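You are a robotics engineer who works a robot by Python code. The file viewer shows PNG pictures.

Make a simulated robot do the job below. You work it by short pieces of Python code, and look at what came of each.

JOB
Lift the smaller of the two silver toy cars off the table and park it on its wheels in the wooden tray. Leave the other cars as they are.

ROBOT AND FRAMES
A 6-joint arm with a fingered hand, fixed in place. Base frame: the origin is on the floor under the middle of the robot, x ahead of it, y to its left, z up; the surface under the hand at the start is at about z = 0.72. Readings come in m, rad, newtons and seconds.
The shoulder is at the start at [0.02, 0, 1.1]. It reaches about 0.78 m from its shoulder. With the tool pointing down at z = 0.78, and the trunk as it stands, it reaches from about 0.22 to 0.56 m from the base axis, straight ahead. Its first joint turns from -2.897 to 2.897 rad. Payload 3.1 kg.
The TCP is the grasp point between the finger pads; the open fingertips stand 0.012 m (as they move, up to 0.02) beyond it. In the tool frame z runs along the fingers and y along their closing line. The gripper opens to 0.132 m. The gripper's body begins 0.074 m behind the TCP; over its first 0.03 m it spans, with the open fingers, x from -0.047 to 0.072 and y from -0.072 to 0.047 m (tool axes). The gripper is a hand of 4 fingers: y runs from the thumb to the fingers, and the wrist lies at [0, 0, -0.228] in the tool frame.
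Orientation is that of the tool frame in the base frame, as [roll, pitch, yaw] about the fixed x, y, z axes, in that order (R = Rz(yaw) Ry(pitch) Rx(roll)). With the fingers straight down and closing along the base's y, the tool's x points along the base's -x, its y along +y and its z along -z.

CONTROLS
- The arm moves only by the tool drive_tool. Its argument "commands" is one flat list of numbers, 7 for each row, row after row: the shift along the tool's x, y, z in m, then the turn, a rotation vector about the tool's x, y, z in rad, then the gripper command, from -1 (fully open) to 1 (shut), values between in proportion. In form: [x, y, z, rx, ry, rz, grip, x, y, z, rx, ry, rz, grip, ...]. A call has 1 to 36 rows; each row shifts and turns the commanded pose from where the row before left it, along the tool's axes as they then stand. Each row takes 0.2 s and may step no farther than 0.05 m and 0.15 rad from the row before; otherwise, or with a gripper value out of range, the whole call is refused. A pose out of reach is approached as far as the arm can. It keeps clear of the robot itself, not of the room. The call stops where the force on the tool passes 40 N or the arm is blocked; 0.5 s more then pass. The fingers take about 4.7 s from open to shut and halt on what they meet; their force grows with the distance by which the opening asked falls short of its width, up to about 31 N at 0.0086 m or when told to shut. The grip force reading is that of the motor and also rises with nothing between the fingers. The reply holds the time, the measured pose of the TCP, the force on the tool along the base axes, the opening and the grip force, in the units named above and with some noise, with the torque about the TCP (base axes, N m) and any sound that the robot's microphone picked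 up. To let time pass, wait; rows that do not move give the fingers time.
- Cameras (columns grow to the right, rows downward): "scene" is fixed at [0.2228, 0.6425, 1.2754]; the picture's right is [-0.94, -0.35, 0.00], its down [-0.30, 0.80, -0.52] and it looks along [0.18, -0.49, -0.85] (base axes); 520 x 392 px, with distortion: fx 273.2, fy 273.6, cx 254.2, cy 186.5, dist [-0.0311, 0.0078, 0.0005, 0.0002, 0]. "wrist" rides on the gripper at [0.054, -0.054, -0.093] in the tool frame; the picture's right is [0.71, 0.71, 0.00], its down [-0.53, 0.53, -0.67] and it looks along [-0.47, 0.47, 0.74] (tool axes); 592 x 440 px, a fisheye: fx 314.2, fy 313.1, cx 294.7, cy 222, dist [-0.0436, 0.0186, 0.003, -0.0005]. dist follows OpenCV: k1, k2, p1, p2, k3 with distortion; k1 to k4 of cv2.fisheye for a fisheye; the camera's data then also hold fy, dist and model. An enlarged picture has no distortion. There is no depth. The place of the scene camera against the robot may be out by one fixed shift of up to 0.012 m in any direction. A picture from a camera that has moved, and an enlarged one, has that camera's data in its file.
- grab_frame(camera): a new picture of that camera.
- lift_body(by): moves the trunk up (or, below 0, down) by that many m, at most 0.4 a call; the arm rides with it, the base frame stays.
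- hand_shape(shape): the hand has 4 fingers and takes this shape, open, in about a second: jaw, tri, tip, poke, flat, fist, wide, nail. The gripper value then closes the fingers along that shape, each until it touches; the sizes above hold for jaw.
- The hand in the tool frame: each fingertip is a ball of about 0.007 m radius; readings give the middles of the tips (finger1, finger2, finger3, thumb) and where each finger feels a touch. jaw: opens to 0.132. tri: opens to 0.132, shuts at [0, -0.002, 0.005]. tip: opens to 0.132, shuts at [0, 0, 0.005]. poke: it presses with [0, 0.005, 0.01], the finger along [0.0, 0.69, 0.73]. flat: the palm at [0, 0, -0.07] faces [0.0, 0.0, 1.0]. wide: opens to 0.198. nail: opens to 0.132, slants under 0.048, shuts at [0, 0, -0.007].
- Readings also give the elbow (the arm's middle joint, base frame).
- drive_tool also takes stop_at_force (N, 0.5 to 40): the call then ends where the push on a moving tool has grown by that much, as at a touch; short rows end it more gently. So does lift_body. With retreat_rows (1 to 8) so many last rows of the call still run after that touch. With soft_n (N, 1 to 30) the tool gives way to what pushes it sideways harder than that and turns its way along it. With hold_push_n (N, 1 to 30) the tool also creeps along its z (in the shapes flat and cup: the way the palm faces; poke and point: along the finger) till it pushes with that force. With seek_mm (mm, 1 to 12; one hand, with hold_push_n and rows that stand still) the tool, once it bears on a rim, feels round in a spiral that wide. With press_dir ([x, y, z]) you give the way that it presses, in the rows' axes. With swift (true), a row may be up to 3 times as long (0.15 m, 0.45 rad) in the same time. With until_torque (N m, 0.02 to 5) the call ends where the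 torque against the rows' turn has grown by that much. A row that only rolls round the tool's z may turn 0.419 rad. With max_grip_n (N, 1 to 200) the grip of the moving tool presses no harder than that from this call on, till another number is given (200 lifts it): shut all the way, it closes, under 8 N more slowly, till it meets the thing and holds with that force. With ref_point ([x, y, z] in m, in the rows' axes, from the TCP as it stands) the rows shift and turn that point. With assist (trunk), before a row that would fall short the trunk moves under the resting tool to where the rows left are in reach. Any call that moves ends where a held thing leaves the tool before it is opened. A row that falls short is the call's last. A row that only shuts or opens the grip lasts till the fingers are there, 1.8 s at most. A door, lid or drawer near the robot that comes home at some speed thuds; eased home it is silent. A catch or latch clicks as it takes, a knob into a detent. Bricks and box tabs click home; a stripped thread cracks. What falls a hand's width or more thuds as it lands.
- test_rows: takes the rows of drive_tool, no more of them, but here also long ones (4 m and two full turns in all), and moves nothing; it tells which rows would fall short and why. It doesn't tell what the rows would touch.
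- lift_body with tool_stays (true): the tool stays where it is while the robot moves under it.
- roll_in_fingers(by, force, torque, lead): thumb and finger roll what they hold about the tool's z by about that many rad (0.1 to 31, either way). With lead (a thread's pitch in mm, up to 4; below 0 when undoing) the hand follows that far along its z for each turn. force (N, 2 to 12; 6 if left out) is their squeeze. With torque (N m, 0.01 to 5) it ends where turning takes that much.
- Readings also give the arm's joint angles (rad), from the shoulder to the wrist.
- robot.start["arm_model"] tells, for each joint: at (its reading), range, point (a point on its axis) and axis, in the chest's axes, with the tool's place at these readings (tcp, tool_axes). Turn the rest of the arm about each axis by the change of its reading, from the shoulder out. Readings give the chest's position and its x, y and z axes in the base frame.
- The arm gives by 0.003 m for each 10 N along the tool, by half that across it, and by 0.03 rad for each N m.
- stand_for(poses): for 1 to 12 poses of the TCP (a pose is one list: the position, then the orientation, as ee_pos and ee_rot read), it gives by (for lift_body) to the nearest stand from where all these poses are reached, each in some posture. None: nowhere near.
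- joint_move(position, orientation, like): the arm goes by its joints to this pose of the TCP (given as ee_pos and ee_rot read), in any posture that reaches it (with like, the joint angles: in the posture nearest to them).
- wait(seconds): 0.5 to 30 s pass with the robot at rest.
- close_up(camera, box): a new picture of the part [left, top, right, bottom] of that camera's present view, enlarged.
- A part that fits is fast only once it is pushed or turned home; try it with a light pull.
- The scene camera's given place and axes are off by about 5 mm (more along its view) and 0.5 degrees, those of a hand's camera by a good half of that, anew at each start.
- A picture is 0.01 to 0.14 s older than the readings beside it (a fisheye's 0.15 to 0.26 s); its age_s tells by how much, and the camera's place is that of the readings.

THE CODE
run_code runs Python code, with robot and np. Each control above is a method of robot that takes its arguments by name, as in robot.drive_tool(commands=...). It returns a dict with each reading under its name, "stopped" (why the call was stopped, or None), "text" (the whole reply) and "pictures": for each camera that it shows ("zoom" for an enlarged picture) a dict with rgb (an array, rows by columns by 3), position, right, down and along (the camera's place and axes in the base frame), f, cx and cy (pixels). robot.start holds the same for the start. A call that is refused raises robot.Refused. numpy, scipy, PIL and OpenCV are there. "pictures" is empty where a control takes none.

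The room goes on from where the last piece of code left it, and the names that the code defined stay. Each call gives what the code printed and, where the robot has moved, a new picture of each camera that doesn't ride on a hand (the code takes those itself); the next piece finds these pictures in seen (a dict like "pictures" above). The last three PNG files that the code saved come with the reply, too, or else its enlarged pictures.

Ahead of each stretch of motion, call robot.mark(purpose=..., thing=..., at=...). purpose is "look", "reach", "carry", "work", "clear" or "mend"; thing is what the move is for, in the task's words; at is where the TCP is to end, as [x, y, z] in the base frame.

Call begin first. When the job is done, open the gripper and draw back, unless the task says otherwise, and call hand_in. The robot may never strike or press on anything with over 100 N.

Request:
begin()

```text
The code runs in /workdir/runs/start0.
t: 0.0
ee_pos: [0.2341, 0.3857, 0.9363]
ee_rot: [-3.138, -0.002, 3.141]
ft_force: [-0.8, 0.3, 0.6]
wrist_torque: [-0.01, 0.03, 0.01]
width: 0.1319
grasp_force: 0.0
shape: jaw
fingertips: [[0.0726, -0.0006, 0.005], [-0.0008, 0.0712, 0.0051], [-0.0727, -0.0004, 0.0048], [-0.0003, -0.0732, 0.0052]]
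joint angles: [-1.063, 0.679, 0.0, 1.499, 0.0, 0.962, -0.508]
elbow: [0.1155, 0.1722, 1.2923]
trunk travel left (down, up): [-0.225, 0.161]
chest position: [0.0008, 0.0018, 1.0994]
chest axes: [[1.0, -0.0002, -0.0007], [0.0002, 1.0, -0.0018], [0.0007, 0.0018, 1.0]]
at 0 s; pictures: scene
```

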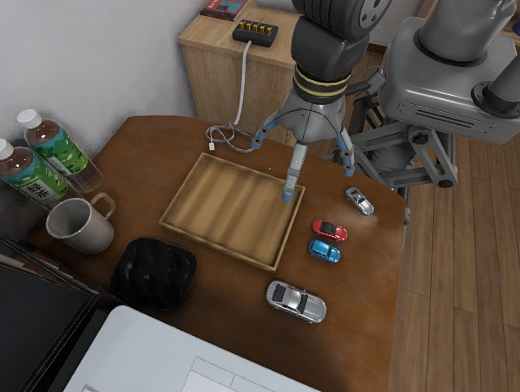

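```python
from PIL import Image
print(robot.start.keys())
print(robot.start['arm_model'])
r=robot.close_up(camera="scene",box=[250,160,410,340])
z=r['pictures']['zoom']; print({k:v for k,v in z.items() if k!='rgb'}, z['rgb'].shape)
Image.fromarray(z['rgb']).save('z1.png')
z1=z
r=robot.close_up(camera="scene",box=[325,170,395,230])
z2=r['pictures']['zoom']; print({k:v for k,v in z2.items() if k!='rgb'}, z2['rgb'].shape)
Image.fromarray(z2['rgb']).save('z2.png')
r=robot.grab_frame(camera="wrist")
w0=r['pictures']['wrist']; print({k:v for k,v in w0.items() if k!='rgb'})
Image.fromarray(w0['rgb']).save('w0.png')
s0=robot.start['pictures']['scene'];print({k:v for k,v in s0.items() if k!='rgb'})
```

```text
dict_keys(['stopped', 'text', 't', 'ee_pos', 'ee_rot', 'ft_force', 'wrist_torque', 'width', 'grasp_force', 'shape', 'fingertips', 'joint angles', 'elbow', 'trunk travel left (down, up)', 'chest position', 'chest axes', 'pictures', 'arm_model'])
{'at': [-1.06343, 0.67893, 0.0, 1.49994, 0.00035, 0.96203, -0.50737], 'range': [[-2.86234, 2.86234], [-1.46608, 2.05949], [0.0, 0.0], [0.03491, 2.56563], [-2.86234, 2.86234], [-2.00713, 2.00713], [-3.00197, 3.00197]], 'point': [[0.0193, -0.0017, -0.1504], [0.0192, -0.002, 0.0007], [0.0443, 0.0431, 0.065], [0.1156, 0.1713, 0.1938], [0.1595, 0.2501, 0.1721], [0.2328, 0.3822, 0.0674], [0.2329, 0.3824, -0.0026]], 'axis': [[0.0007, 0.0018, -1.0], [-0.874, 0.4859, 0.0003], [0.0, 0.0, 0.0], [-0.874, 0.4859, 0.0003], [0.3992, 0.7184, -0.5697], [-0.8739, 0.4861, 0.0006], [0.0007, 0.0026, -1.0]], 'slides': [False, False, False, False, False, False, False], 'tcp': [0.233, 0.3828, -0.1605], 'tool_axes': [[-1.0, 0.0002, -0.0007], [0.0002, 1.0, 0.0026], [0.0007, 0.0026, -1.0]]}
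{'position': array([0.2228, 0.6425, 1.2754]), 'right': array([-0.9353, -0.3539,  0.    ]), 'down': array([-0.302 ,  0.7982, -0.5212]), 'along': array([ 0.1844, -0.4875, -0.8535]), 'f': 586.2, 'cx': 94.6, 'cy': 57.4, 'age_s': 0.035} (392, 520, 3)
{'position': array([0.2228, 0.6425, 1.2754]), 'right': array([-0.9353, -0.3539,  0.    ]), 'down': array([-0.302 ,  0.7982, -0.5212]), 'along': array([ 0.1844, -0.4875, -0.8535]), 'f': 1771.4, 'cx': -430.2, 'cy': 107.7, 'age_s': 0.035} (392, 520, 3)
{'position': array([0.1796, 0.3315, 1.0301]), 'right': array([-7.079e-01,  7.063e-01, -4.000e-04]), 'down': array([0.5262, 0.5277, 0.6668]), 'along': array([ 0.4712,  0.4719, -0.7452]), 'f': 314.2, 'cx': 294.7, 'cy': 222.0, 'fy': 313.1, 'dist': array([-0.0436,  0.0186,  0.003 , -0.0005]), 'model': 'fisheye', 'age_s': 0.184}
{'position': array([0.2228, 0.6425, 1.2754]), 'right': array([-0.9353, -0.3539,  0.    ]), 'down': array([-0.302 ,  0.7982, -0.5212]), 'along': array([ 0.1844, -0.4875, -0.8535]), 'f': 273.2, 'cx': 254.2, 'cy': 186.5, 'fy': 273.6, 'dist': array([-0.0311,  0.0078,  0.0005,  0.0002,  0.    ]), 'model': 'radial', 'age_s': 0.035}
at 0 s; pictures: z1.png, z2.png, w0.png
```

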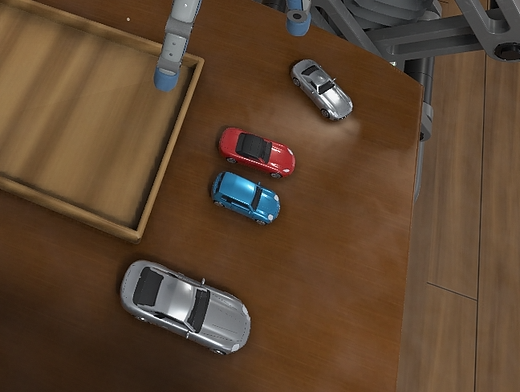

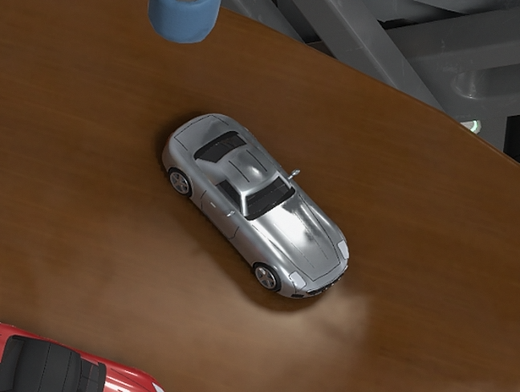

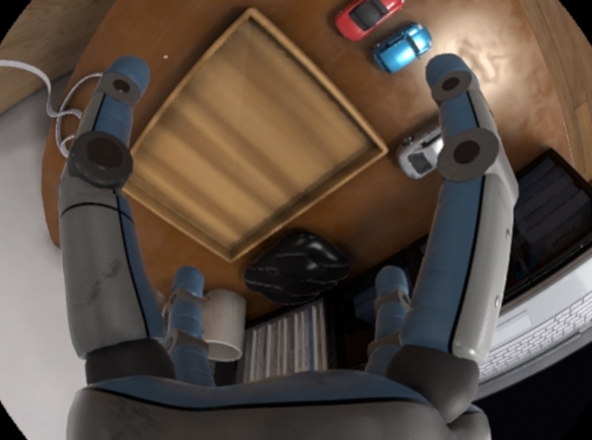

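```python
import cv2
from scipy.spatial.transform import Rotation as Rot
def ray(c,u,v):
    fy=c.get('fy',c['f'])
    K=np.array([[c['f'],0,c['cx']],[0,fy,c['cy']],[0,0,1.]])
    p=np.array([[[u,v]]],float)
    m=c.get('model')
    if m=='fisheye': x,y=cv2.fisheye.undistortPoints(p,K,np.array(c['dist'],float))[0,0]
    elif m: x,y=cv2.undistortPoints(p,K,np.array(c['dist'],float))[0,0]
    else: x,y=(u-c['cx'])/c['f'],(v-c['cy'])/fy
    d=x*c['right']+y*c['down']+c['along']
    return d/np.linalg.norm(d)
def onz(c,u,v,z):
    d=ray(c,u,v); return c['position']+d*(z-c['position'][2])/d[2]
def tri(*obs):
    A=np.zeros((3,3));b=np.zeros(3)
    for c,u,v in obs:
        d=ray(c,u,v);M=np.eye(3)-np.outer(d,d);A+=M;b+=M@c['position']
    p=np.linalg.solve(A,b)
    return p,[np.linalg.norm(np.cross(p-c['position'],ray(c,u,v))) for c,u,v in obs]
def proj(c,P):
    q=np.array(P)-c['position']; x=np.array([[[q@c['right'],q@c['down'],q@c['along']]]])
    fy=c.get('fy',c['f'])
    K=np.array([[c['f'],0,c['cx']],[0,fy,c['cy']],[0,0,1.]])
    m=c.get('model')
    if m=='fisheye': return cv2.fisheye.projectPoints(x,np.zeros(3),np.zeros(3),K,np.array(c['dist'],float))[0][0,0]
    return cv2.projectPoints(x,np.zeros(3),np.zeros(3),K,np.array(c['dist'],float) if m else None)[0][0,0]
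np.set_printoptions(precision=4,suppress=True)
for a,b in [((304,187),(253,9)),((275,269),(388,150)),((160,223),(231,260))]:
    print(tri((s0,*a),(w0,*b)))
print('red',tri((s0,329,228),(w0,369,14)),'blue',tri((s0,323,249),(w0,401,49)))
print('small', [onz(z2,*p,0.73) for p in [(180,125),(328,288),(180,181),(266,277)]])
print('big', [onz(z1,*p,0.735) for p in [(122,282),(249,333)]])
r=robot.close_up(camera="scene",box=[150,140,320,280])
z3=r['pictures']['zoom'];Image.fromarray(z3['rgb']).resize((1040,784),Image.LANCZOS).save('z3.png')
r=robot.close_up(camera="scene",box=[338,183,382,219])
z4=r['pictures']['zoom'];Image.fromarray(z4['rgb']).resize((1040,784),Image.LANCZOS).save('z4.png')
r=robot.close_up(camera="wrist",box=[110,0,450,270])
z5=r['pictures']['zoom'];Image.fromarray(z5['rgb']).resize((1184,880),Image.LANCZOS).save('z5.png');print(z5['rgb'].shape)
```

```text
(array([0.2206, 0.3123, 0.759 ]), [np.float64(0.010410229411703291), np.float64(0.010410229411703336)])
(array([0.2253, 0.5028, 0.7539]), [np.float64(0.008796769288053192), np.float64(0.00879676928805319)])
(array([0.4838, 0.4988, 0.7447]), [np.float64(0.007907975584629386), np.float64(0.007907975584629277)])
red (array([0.1503, 0.3835, 0.7548]), [np.float64(0.006471773419636037), np.float64(0.006471773419636083)]) blue (array([0.1493, 0.4285, 0.7484]), [np.float64(0.007908868356218571), np.float64(0.007908868356218618)])
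small [array([0.1334, 0.2603, 0.73  ]), array([0.0744, 0.307 , 0.73  ]), array([0.1291, 0.2833, 0.73  ]), array([0.0948, 0.3102, 0.73  ])]
big [array([0.2356, 0.5408, 0.735 ]), array([0.1225, 0.5414, 0.735 ])]
(592, 592, 3)
at 0 s; pictures: z3.png, z4.png, z5.png
```

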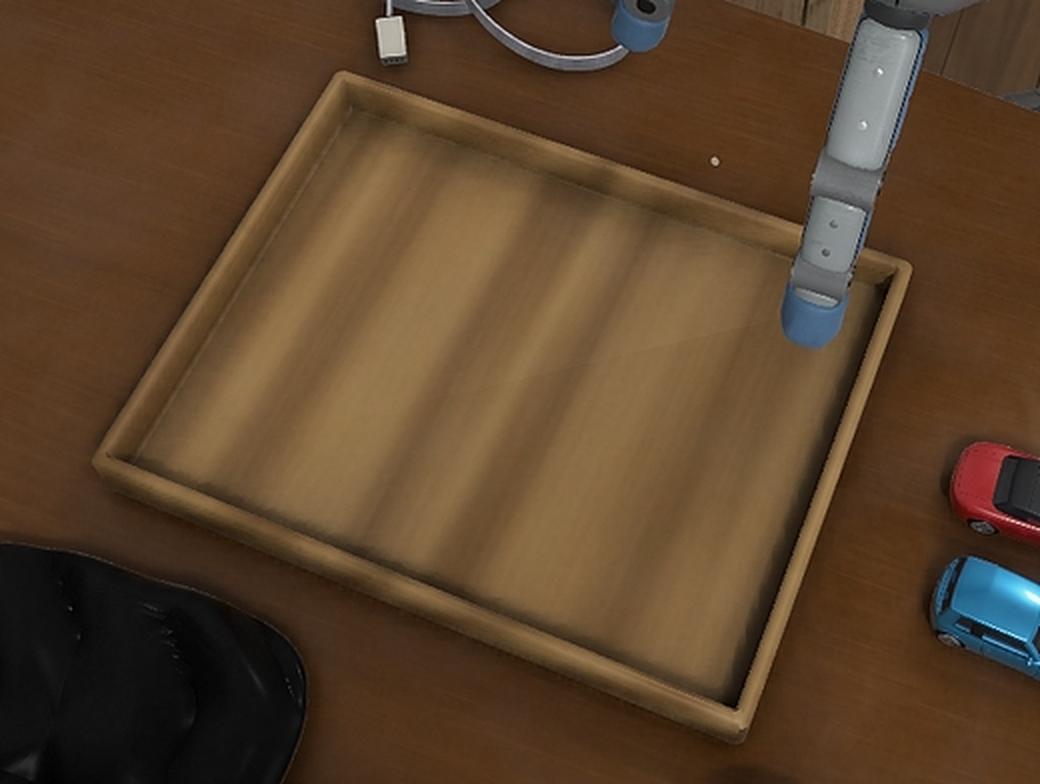

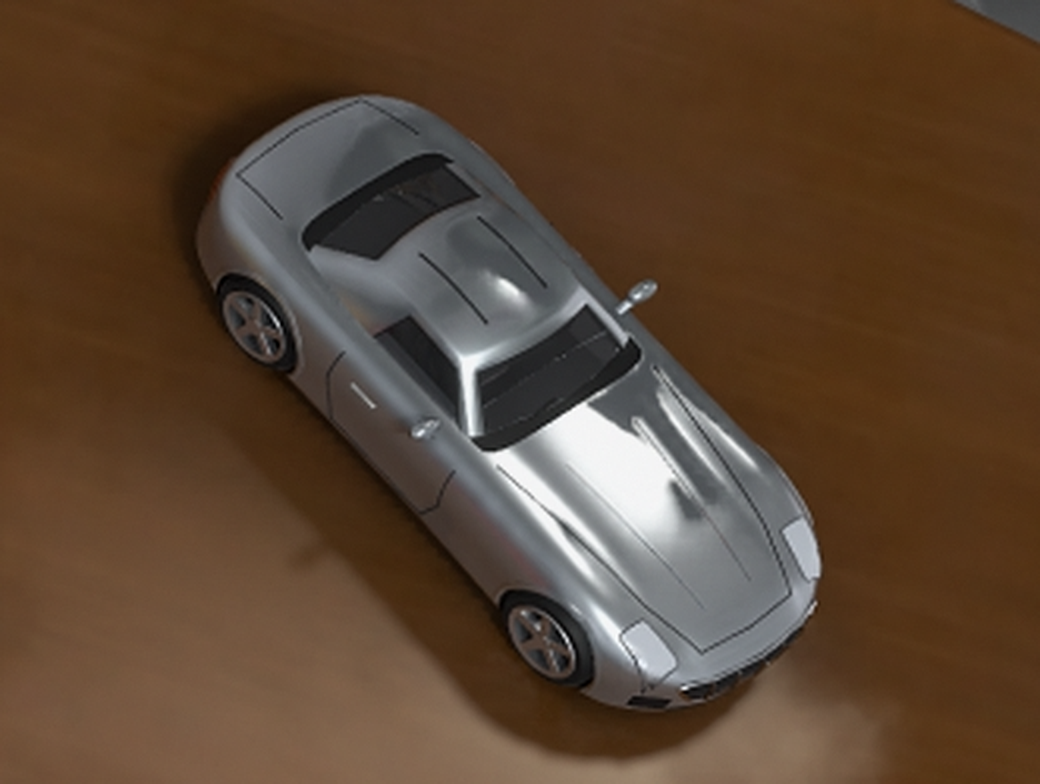

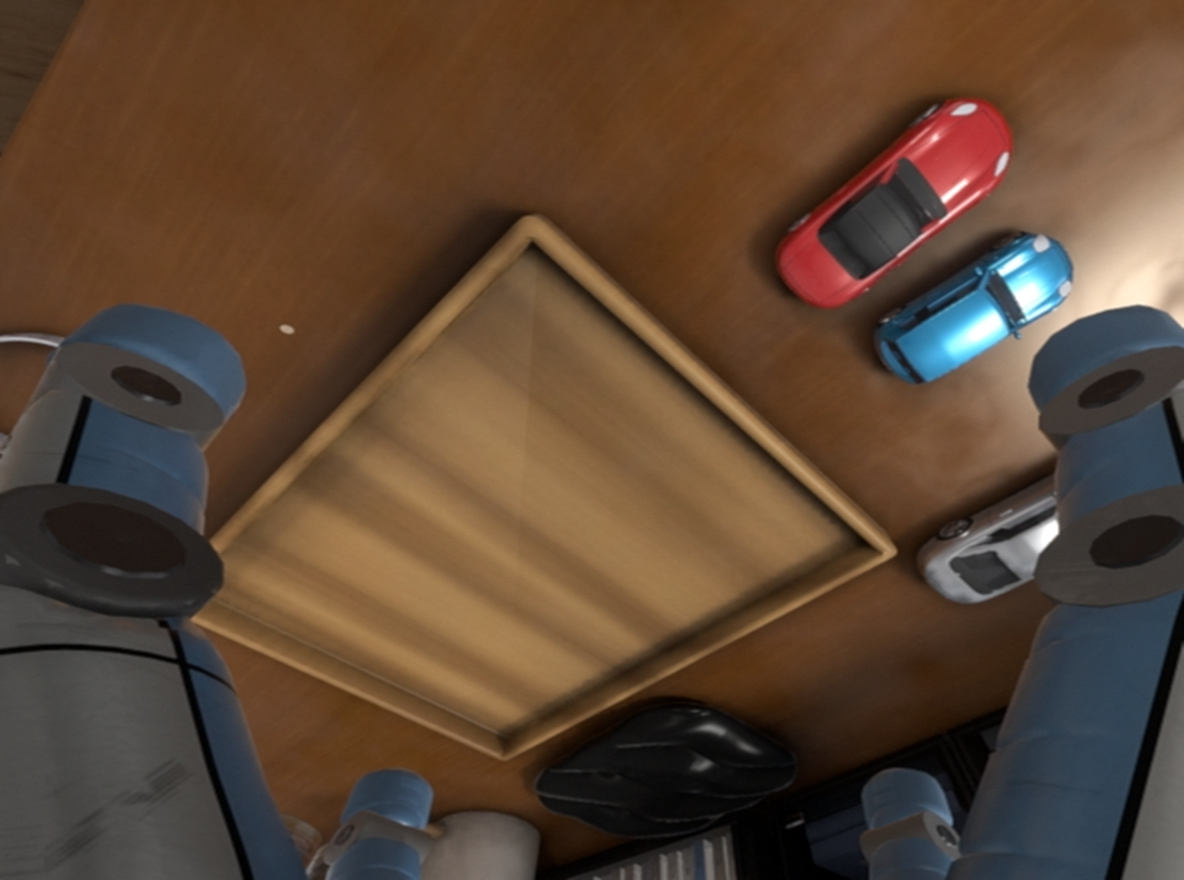

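```python
from PIL import ImageDraw
st=robot.start
def pose(r): return np.array(r['ee_pos']),Rot.from_euler('xyz',r['ee_rot']).as_matrix()
p0,R0=pose(st)
tips0=[p0+R0@np.array(t) for t in st['fingertips']]
def show(c,pts,name,s=2,rad=3):
    im=Image.fromarray(c['rgb']);im=im.resize((im.width*s,im.height*s),Image.LANCZOS);d=ImageDraw.Draw(im)
    for P in pts:
        u,v=(proj(c,P)+.5)*s-.5; d.ellipse([u-rad,v-rad,u+rad,v+rad],outline=(255,0,0))
    im.save(name)
z6=robot.close_up(camera="scene",box=[240,115,370,213])['pictures']['zoom']
show(z6,tips0,'a.png')
show(w0,tips0,'b.png')
print(tips0,[(proj(z6,t)+.5)*2-.5 for t in tips0], z6['f'])
print({k:v for k,v in z5.items() if k!='rgb'})
```

```text
[array([0.1615, 0.3851, 0.9314]), array([0.2349, 0.4569, 0.9309]), array([0.3068, 0.3852, 0.9314]), array([0.2343, 0.3125, 0.9314])] [array([903.8801, 531.7587]), array([418.7244, 728.0102]), array([176.082 , 315.7781]), array([617.5227, 156.1311])] 1085.3
{'position': array([0.1796, 0.3315, 1.0301]), 'right': array([-0.7079,  0.7063, -0.0004]), 'down': array([0.5262, 0.5277, 0.6668]), 'along': array([ 0.4712,  0.4719, -0.7452]), 'f': 376.1, 'cx': 329.8, 'cy': 461.3, 'age_s': 0.184}
at 0 s; pictures: a.png, b.png
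```

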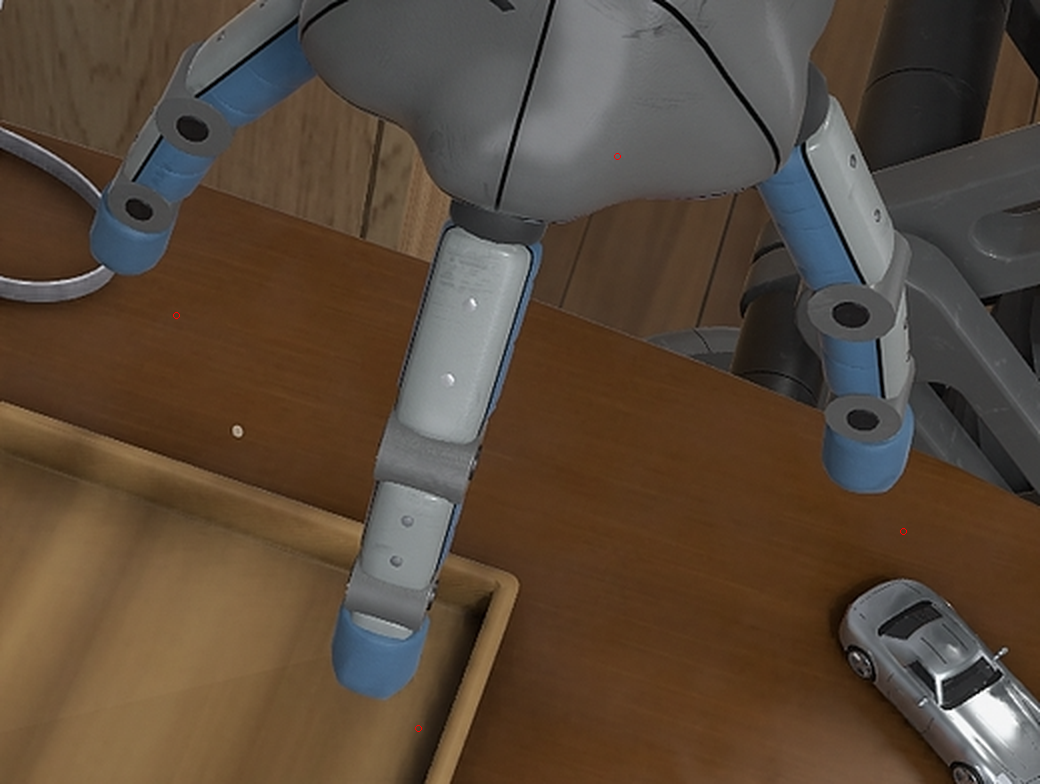

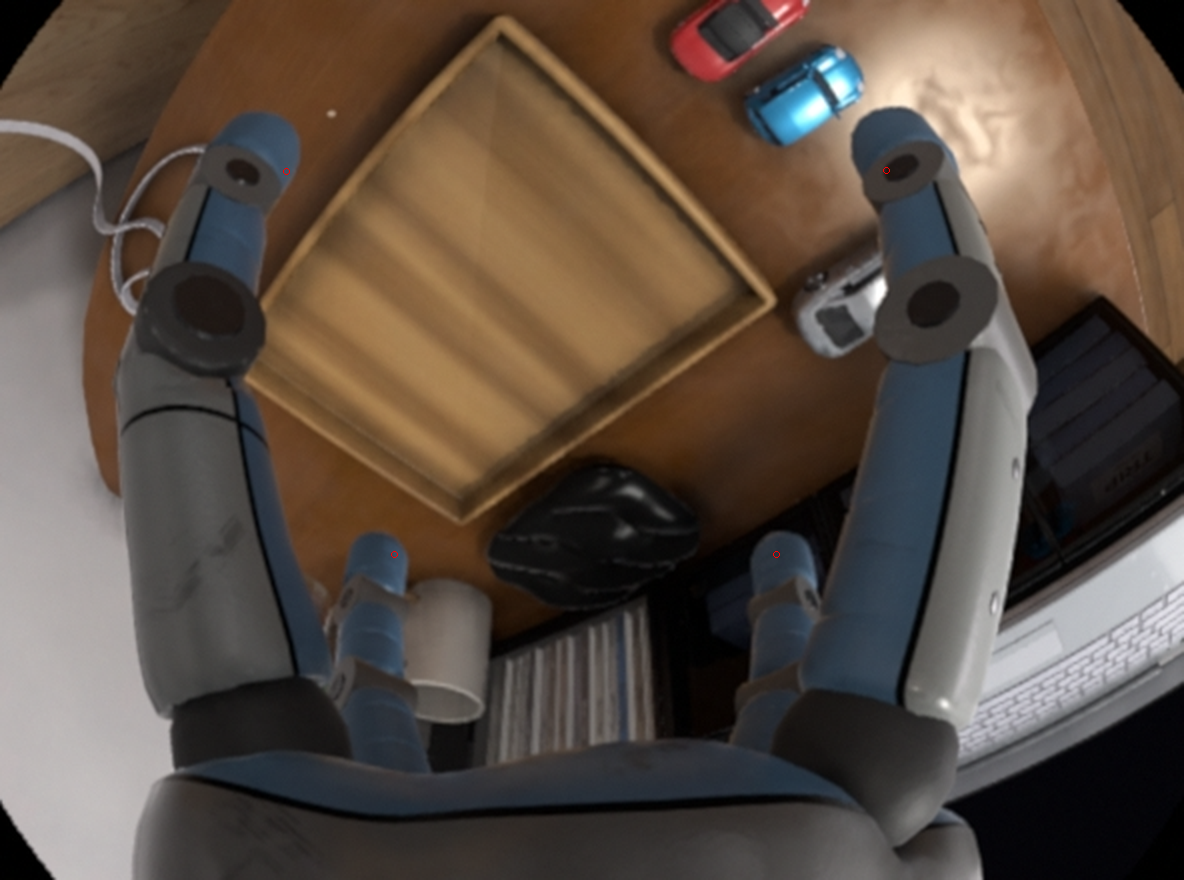

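```python
z7=robot.close_up(camera="scene",box=[295,212,365,266])['pictures']['zoom']
show(z7,[],'a.png')
z8=robot.close_up(camera="wrist",box=[325,0,440,85])['pictures']['zoom']
show(z8,[],'b.png');print(z8['rgb'].shape)
```

```text
(592, 592, 3)
at 0 s; pictures: a.png, b.png
```

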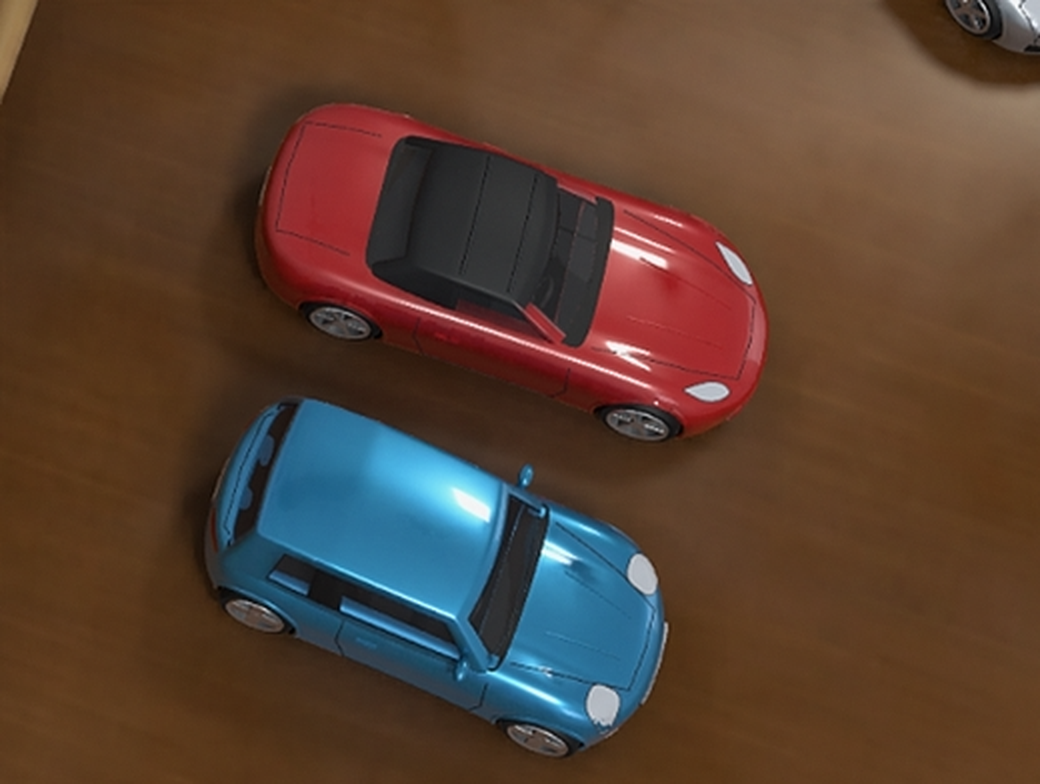

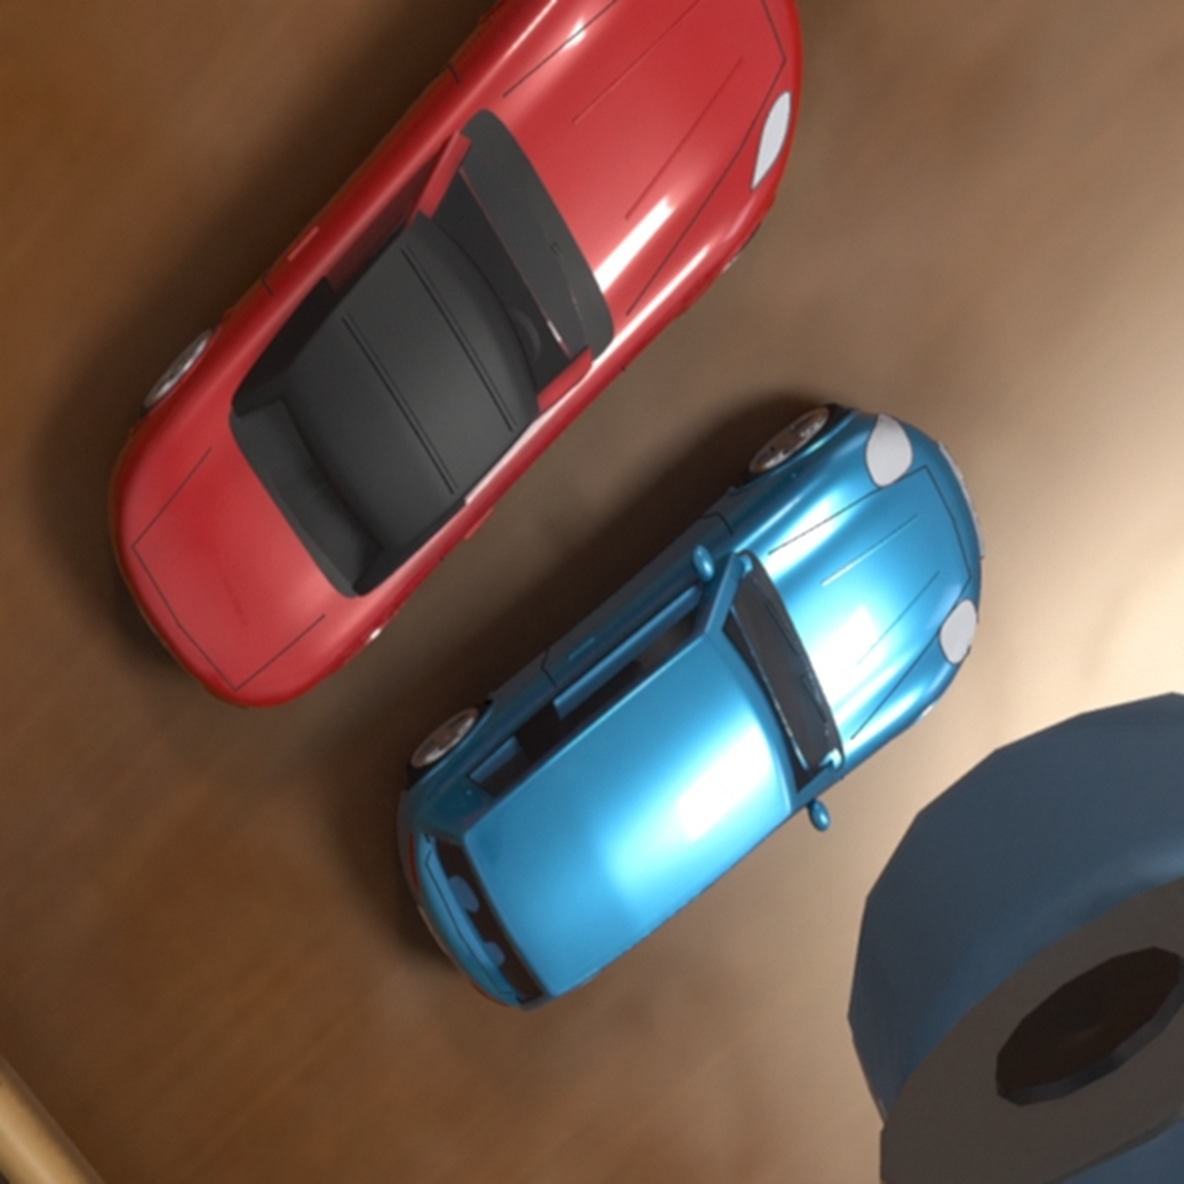

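```python
from scipy.optimize import least_squares
def h(u,v,sx=2,sy=2): return ((u+.5)/sx-.5,(v+.5)/sy-.5)
def h5(u,v): return h(u,v,2,880/592)
def iss(c): return np.allclose(c['position'],s0['position'])
def corr(c,x):
    d=x[:6] if iss(c) else x[6:12]
    A=np.c_[c['right'],c['down'],c['along']]
    B=A@Rot.from_rotvec(d[3:]).as_matrix()
    o=dict(c);o['position']=c['position']+A@d[:3];o['right'],o['down'],o['along']=B.T
    return o
obs={
'crumb':[(z3,*h(714.5,160.5)),(z5,*h5(287,329))],
'tA':[(z3,*h(903,267)),(z5,*h5(532,226))],
'tB':[(z3,*h(741,722)),(z5,*h5(886,550))],
'tC':[(z3,*h(102,459)),(z5,*h5(505,749))],
'rl1':[(z7,*h(735,264)),(z5,*h5(963,108))],
'rl2':[(z7,*h(707,391)),(z8,*h(772,139))],
'rt1':[(z7,*h(305,123)),(z8,*h(133,547))],
'rt2':[(z7,*h(276,231)),(z8,*h(235,689))],
'bl1':[(z7,*h(642,574)),(z8,*h(888,451))],
'bl2':[(z7,*h(602,705)),(z8,*h(958,632))],
'bm1':[(z7,*h(526,475)),(z8,*h(703,563))],
'bm2':[(z7,*h(461,670)),(z8,*h(820,817))],
}
known=[(z6,*h(866,455),tips0[0]),(z6,*h(377,658),tips0[1]),(z6,*h(128,240),tips0[2]),
(w0,*h(258,153),tips0[3]),(w0,*h(893,148),tips0[0]),(w0,*h(378,558),tips0[2]),(w0,*h(782,557),tips0[1])]
def res_ray(c,u,v,P):
    d=ray(c,u,v);q=P-c['position'];return np.cross(d,q)
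def ba(obs,known,extra=None,ks=0.002):
    names=list(obs)
    x0=np.r_[np.zeros(12),np.concatenate([tri(*obs[n])[0] for n in names])]
    sig=np.r_[.008,.008,.01,[.008]*3,.003,.003,.004,[.005]*3]
    def f(x):
        r=[x[:12]/sig]
        P={n:x[12+3*i:15+3*i] for i,n in enumerate(names)}
        for n in names:
            for c,u,v in obs[n]: r.append(res_ray(corr(c,x),u,v,P[n])/(0.001 if n[0]=='t' else 0.0003))
        for c,u,v,Q in known: r.append(res_ray(corr(c,x),u,v,Q)/ks)
        r.append(np.array([P['tA'][2]-P['tB'][2],P['tA'][2]-P['tC'][2]])/0.001)
        if extra: r.append(extra(P))
        return np.concatenate(r)
    s=least_squares(f,x0,x_scale=0.01)
    sd=np.sqrt(np.diag(np.linalg.inv(s.jac.T@s.jac)))
    print('cost',s.cost,s.x[:6],s.x[6:12])
    P={n:s.x[12+3*i:15+3*i] for i,n in enumerate(names)}
    for i,n in enumerate(names): print(n,P[n],sd[12+3*i:15+3*i])
    return s.x[:12],P
X,P=ba(obs,known)
zt=P['crumb'][2]-0.001
c4=corr(z4,X)
for n,p,dz in [('wr',(253,324),.0055),('wf',(542,641),.0055),('m1',(425,429),.015),('m2',(642,292),.015),('l1',(649,648),.0105),('l2',(801,548),.0105),('k1',(237,175),.015),('k2',(362,99),.015)]:
    print(n,onz(c4,*h(*p),zt+dz))
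```

```text
cost 8.791960660313707 [ 0.0059  0.0111  0.0082 -0.0067  0.0081 -0.0014] [ 0.0016  0.0001  0.0058 -0.0058 -0.0018 -0.0014]
crumb [0.3082 0.2807 0.7248] [0.0019 0.0019 0.0041]
tA [0.2177 0.3173 0.7446] [0.0014 0.0017 0.0036]
tB [0.2227 0.5084 0.7448] [0.0014 0.002  0.0036]
tC [0.4714 0.5003 0.744 ] [0.0038 0.0022 0.0037]
rl1 [0.1106 0.3788 0.7354] [0.0017 0.0013 0.0036]
rl2 [0.1108 0.3996 0.7365] [0.0017 0.0013 0.0035]
rt1 [0.1738 0.3808 0.7385] [0.0012 0.0012 0.0034]
rt2 [0.1737 0.3984 0.7381] [0.0012 0.0012 0.0034]
bl1 [0.1143 0.4293 0.7376] [0.0016 0.0014 0.0034]
bl2 [0.1159 0.449  0.7376] [0.0016 0.0015 0.0034]
bm1 [0.133 0.423 0.742] [0.0015 0.0013 0.0034]
bm2 [0.1353 0.4527 0.742 ] [0.0015 0.0015 0.0034]
wr [0.1181 0.2967 0.7293]
wf [0.0843 0.3225 0.7293]
m1 [0.1014 0.3088 0.7388]
m2 [0.0834 0.2852 0.7388]
l1 [0.0755 0.3225 0.7343]
l2 [0.0629 0.306  0.7343]
k1 [0.1246 0.2861 0.7388]
k2 [0.1141 0.2724 0.7388]
at 0 s; pictures: none, as the robot has not moved
```

```python
def Rdown(a):
    x=np.array([np.cos(a),np.sin(a),0]);z=np.array([0,0,-1.]);return np.c_[x,np.cross(z,x),z]
def rows_from(p,R,way):
    out=[]
    for q,Q,g in way:
        out+=list(R.T@(q-p))+list(Rot.from_matrix(R.T@Q).as_rotvec())+[g];p,R=q,Q
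    return [float(v) for v in out]
def bez(pts,t):
    pts=[np.array(q,float) for q in pts]
    while len(pts)>1: pts=[a+(b-a)*t for a,b in zip(pts,pts[1:])]
    return pts[0]
def path(p,R,ctrl,Q,n,g0,g1=None):
    g1=g0 if g1 is None else g1
    rv=Rot.from_matrix(R.T@Q).as_rotvec();w=[]
    for i in range(1,n+1):
        t=i/n;s=t*t*(3-2*t)
        w.append((bez([p]+ctrl,s),R@Rot.from_rotvec(rv*s).as_matrix(),g0+(g1-g0)*t))
    return rows_from(p,R,w)
def gv(w): return 1-2*w/0.132
Rg=Rdown(np.radians(142.8))
hov=np.array([0.094,0.297,0.795])
rows=path(p0,R0,[hov+[0,0,0.11],hov],Rg,14,-1,gv(0.05))
print(robot.test_rows(commands=rows+[0,0,0.055,0,0,0,gv(.05)])['text'])
print(robot.stand_for(poses=[[0.094,0.297,0.74]+list(Rot.from_matrix(Rg).as_euler('xyz')),[0.345,0.41,0.745]+list(Rot.from_matrix(Rg).as_euler('xyz'))])['text'])
```

```text
every row is in reach
fingertips at the last pose, as now bent (base frame): [[0.036, 0.341, 0.736], [0.137, 0.355, 0.736], [0.151, 0.254, 0.736], [0.05, 0.239, 0.736]]
by: None
at 0 s; pictures: scene
```

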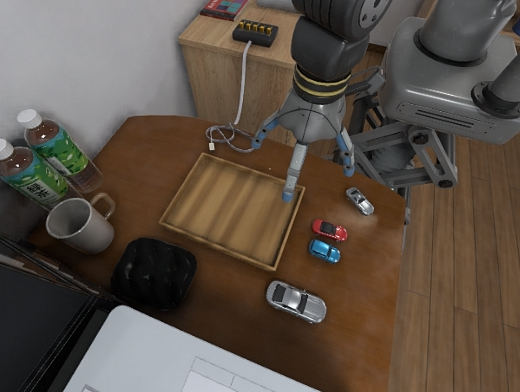

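```python
e=list(Rot.from_matrix(Rg).as_euler('xyz'))
print(robot.stand_for(poses=[[0.094,0.297,0.74]+e])['text'])
for q in [(0.345,0.41),(0.33,0.40),(0.32,0.40),(0.30,0.39)]:
    print(q,robot.stand_for(poses=[[*q,0.745]+e])['text'])
    w=[(hov,Rg,0),(np.array([.094,.297,.742]),Rg,0),(np.array([.094,.297,.82]),Rg,0),(np.array([*q,.82]),Rg,0),(np.array([*q,.742]),Rg,0)]
    print(robot.test_rows(commands=rows_from(p0,R0,w))['text'])
```

```text
by: 0.0
(0.345, 0.41) by: None
every row is in reach
fingertips at the last pose, as now bent (base frame): [[0.288, 0.454, 0.739], [0.388, 0.468, 0.739], [0.402, 0.367, 0.739], [0.301, 0.352, 0.739]]
(0.33, 0.4) by: -0.1
every row is in reach
fingertips at the last pose, as now bent (base frame): [[0.273, 0.444, 0.739], [0.373, 0.458, 0.739], [0.387, 0.357, 0.739], [0.286, 0.342, 0.738]]
(0.32, 0.4) by: -0.1
every row is in reach
fingertips at the last pose, as now bent (base frame): [[0.263, 0.444, 0.739], [0.363, 0.458, 0.739], [0.377, 0.357, 0.739], [0.276, 0.342, 0.738]]
(0.3, 0.39) by: -0.1
every row is in reach
fingertips at the last pose, as now bent (base frame): [[0.243, 0.434, 0.739], [0.343, 0.447, 0.739], [0.357, 0.347, 0.739], [0.256, 0.332, 0.738]]
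at 0 s; pictures: scene
```

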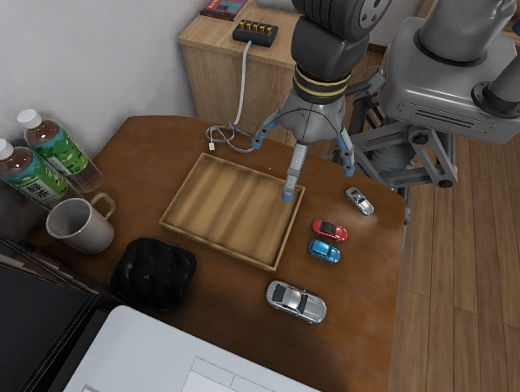

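```python
robot.mark(purpose="reach",thing="the smaller silver toy car",at=[0.094,0.297,0.745])
r=robot.hand_shape(shape="tip");print(r['text'])
p,R=pose(r)
r=robot.drive_tool(commands=path(p,R,[hov+[0,0,0.11],hov],Rg,14,-1,gv(0.05)));print(r['text'])
r1=r
w1=robot.grab_frame(camera="wrist")['pictures']['wrist']
p,R=pose(r);tips1=[p+R@np.array(t) for t in r['fingertips']]
show(corr(w1,X),tips1+[[.094,.297,.735]],'a.png')
```

```text
t: 0.9
ee_pos: [0.2341, 0.3855, 0.936]
ee_rot: [-3.138, -0.003, 3.141]
ft_force: [-0.3, -0.2, 0.4]
wrist_torque: [0.0, 0.01, -0.03]
width: 0.132
grasp_force: 0.1
shape: tip
fingertips: [[0.0942, -0.0003, -0.0072], [-0.0008, 0.0712, 0.0051], [-0.0942, -0.0001, -0.0069], [-0.0003, -0.0732, 0.0052]]
joint angles: [-1.063, 0.679, 0.0, 1.499, 0.0, 0.963, -0.508]
elbow: [0.1155, 0.1722, 1.2923]
trunk travel left (down, up): [-0.225, 0.161]
chest position: [0.0008, 0.0018, 1.0994]
chest axes: [[1.0, 0.0, -0.0007], [0.0, 1.0, -0.0018], [0.0007, 0.0018, 1.0]]
t: 5.0
ee_pos: [0.0929, 0.2973, 0.7967]
ee_rot: [3.136, 0.002, 2.491]
ft_force: [0.1, -0.7, 0.7]
wrist_torque: [-0.03, 0.01, -0.01]
width: 0.0491
grasp_force: 0.0
shape: tip
fingertips: [[0.0948, 0.0005, -0.0076], [0.0003, 0.0274, 0.0054], [-0.0954, 0.0004, -0.008], [0.0004, -0.0323, 0.0048]]
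joint angles: [-1.328, 0.737, 0.0, 2.173, -0.014, 0.227, 0.422]
elbow: [0.0716, 0.2044, 1.2813]
joints allow a turn about the tool's z of: [2.618, -3.491]
trunk travel left (down, up): [-0.225, 0.161]
chest position: [0.0004, 0.0017, 1.0994]
chest axes: [[1.0, 0.0, -0.0003], [0.0, 1.0, -0.0017], [0.0003, 0.0017, 1.0]]
at 5 s; pictures: scene, a.png
```

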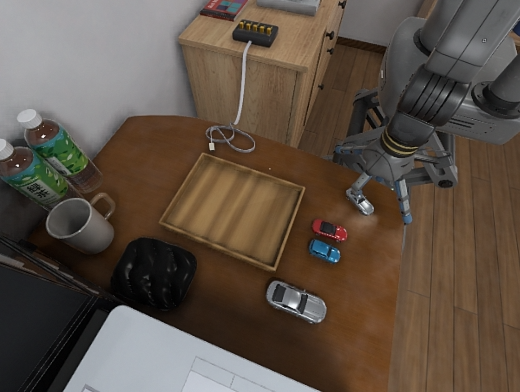

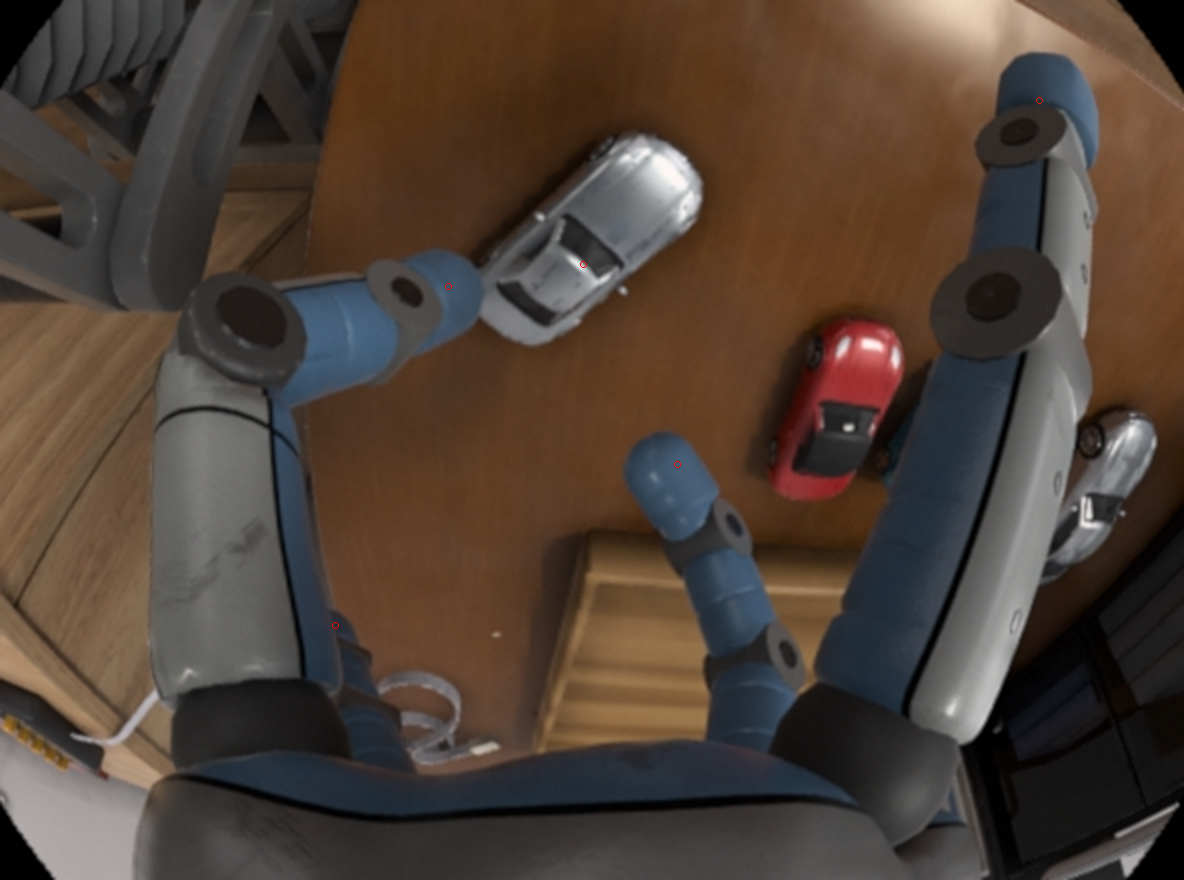

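```python
z9=robot.close_up(camera="wrist",box=[230,55,360,185])['pictures']['zoom'];show(z9,[],'a.png')
z10=robot.close_up(camera="wrist",box=[365,150,470,255])['pictures']['zoom'];show(z10,[],'b.png')
z11=robot.close_up(camera="wrist",box=[225,240,345,360])['pictures']['zoom'];show(z11,[],'c.png')
```

```text
at 5 s; pictures: a.png, b.png, c.png
```

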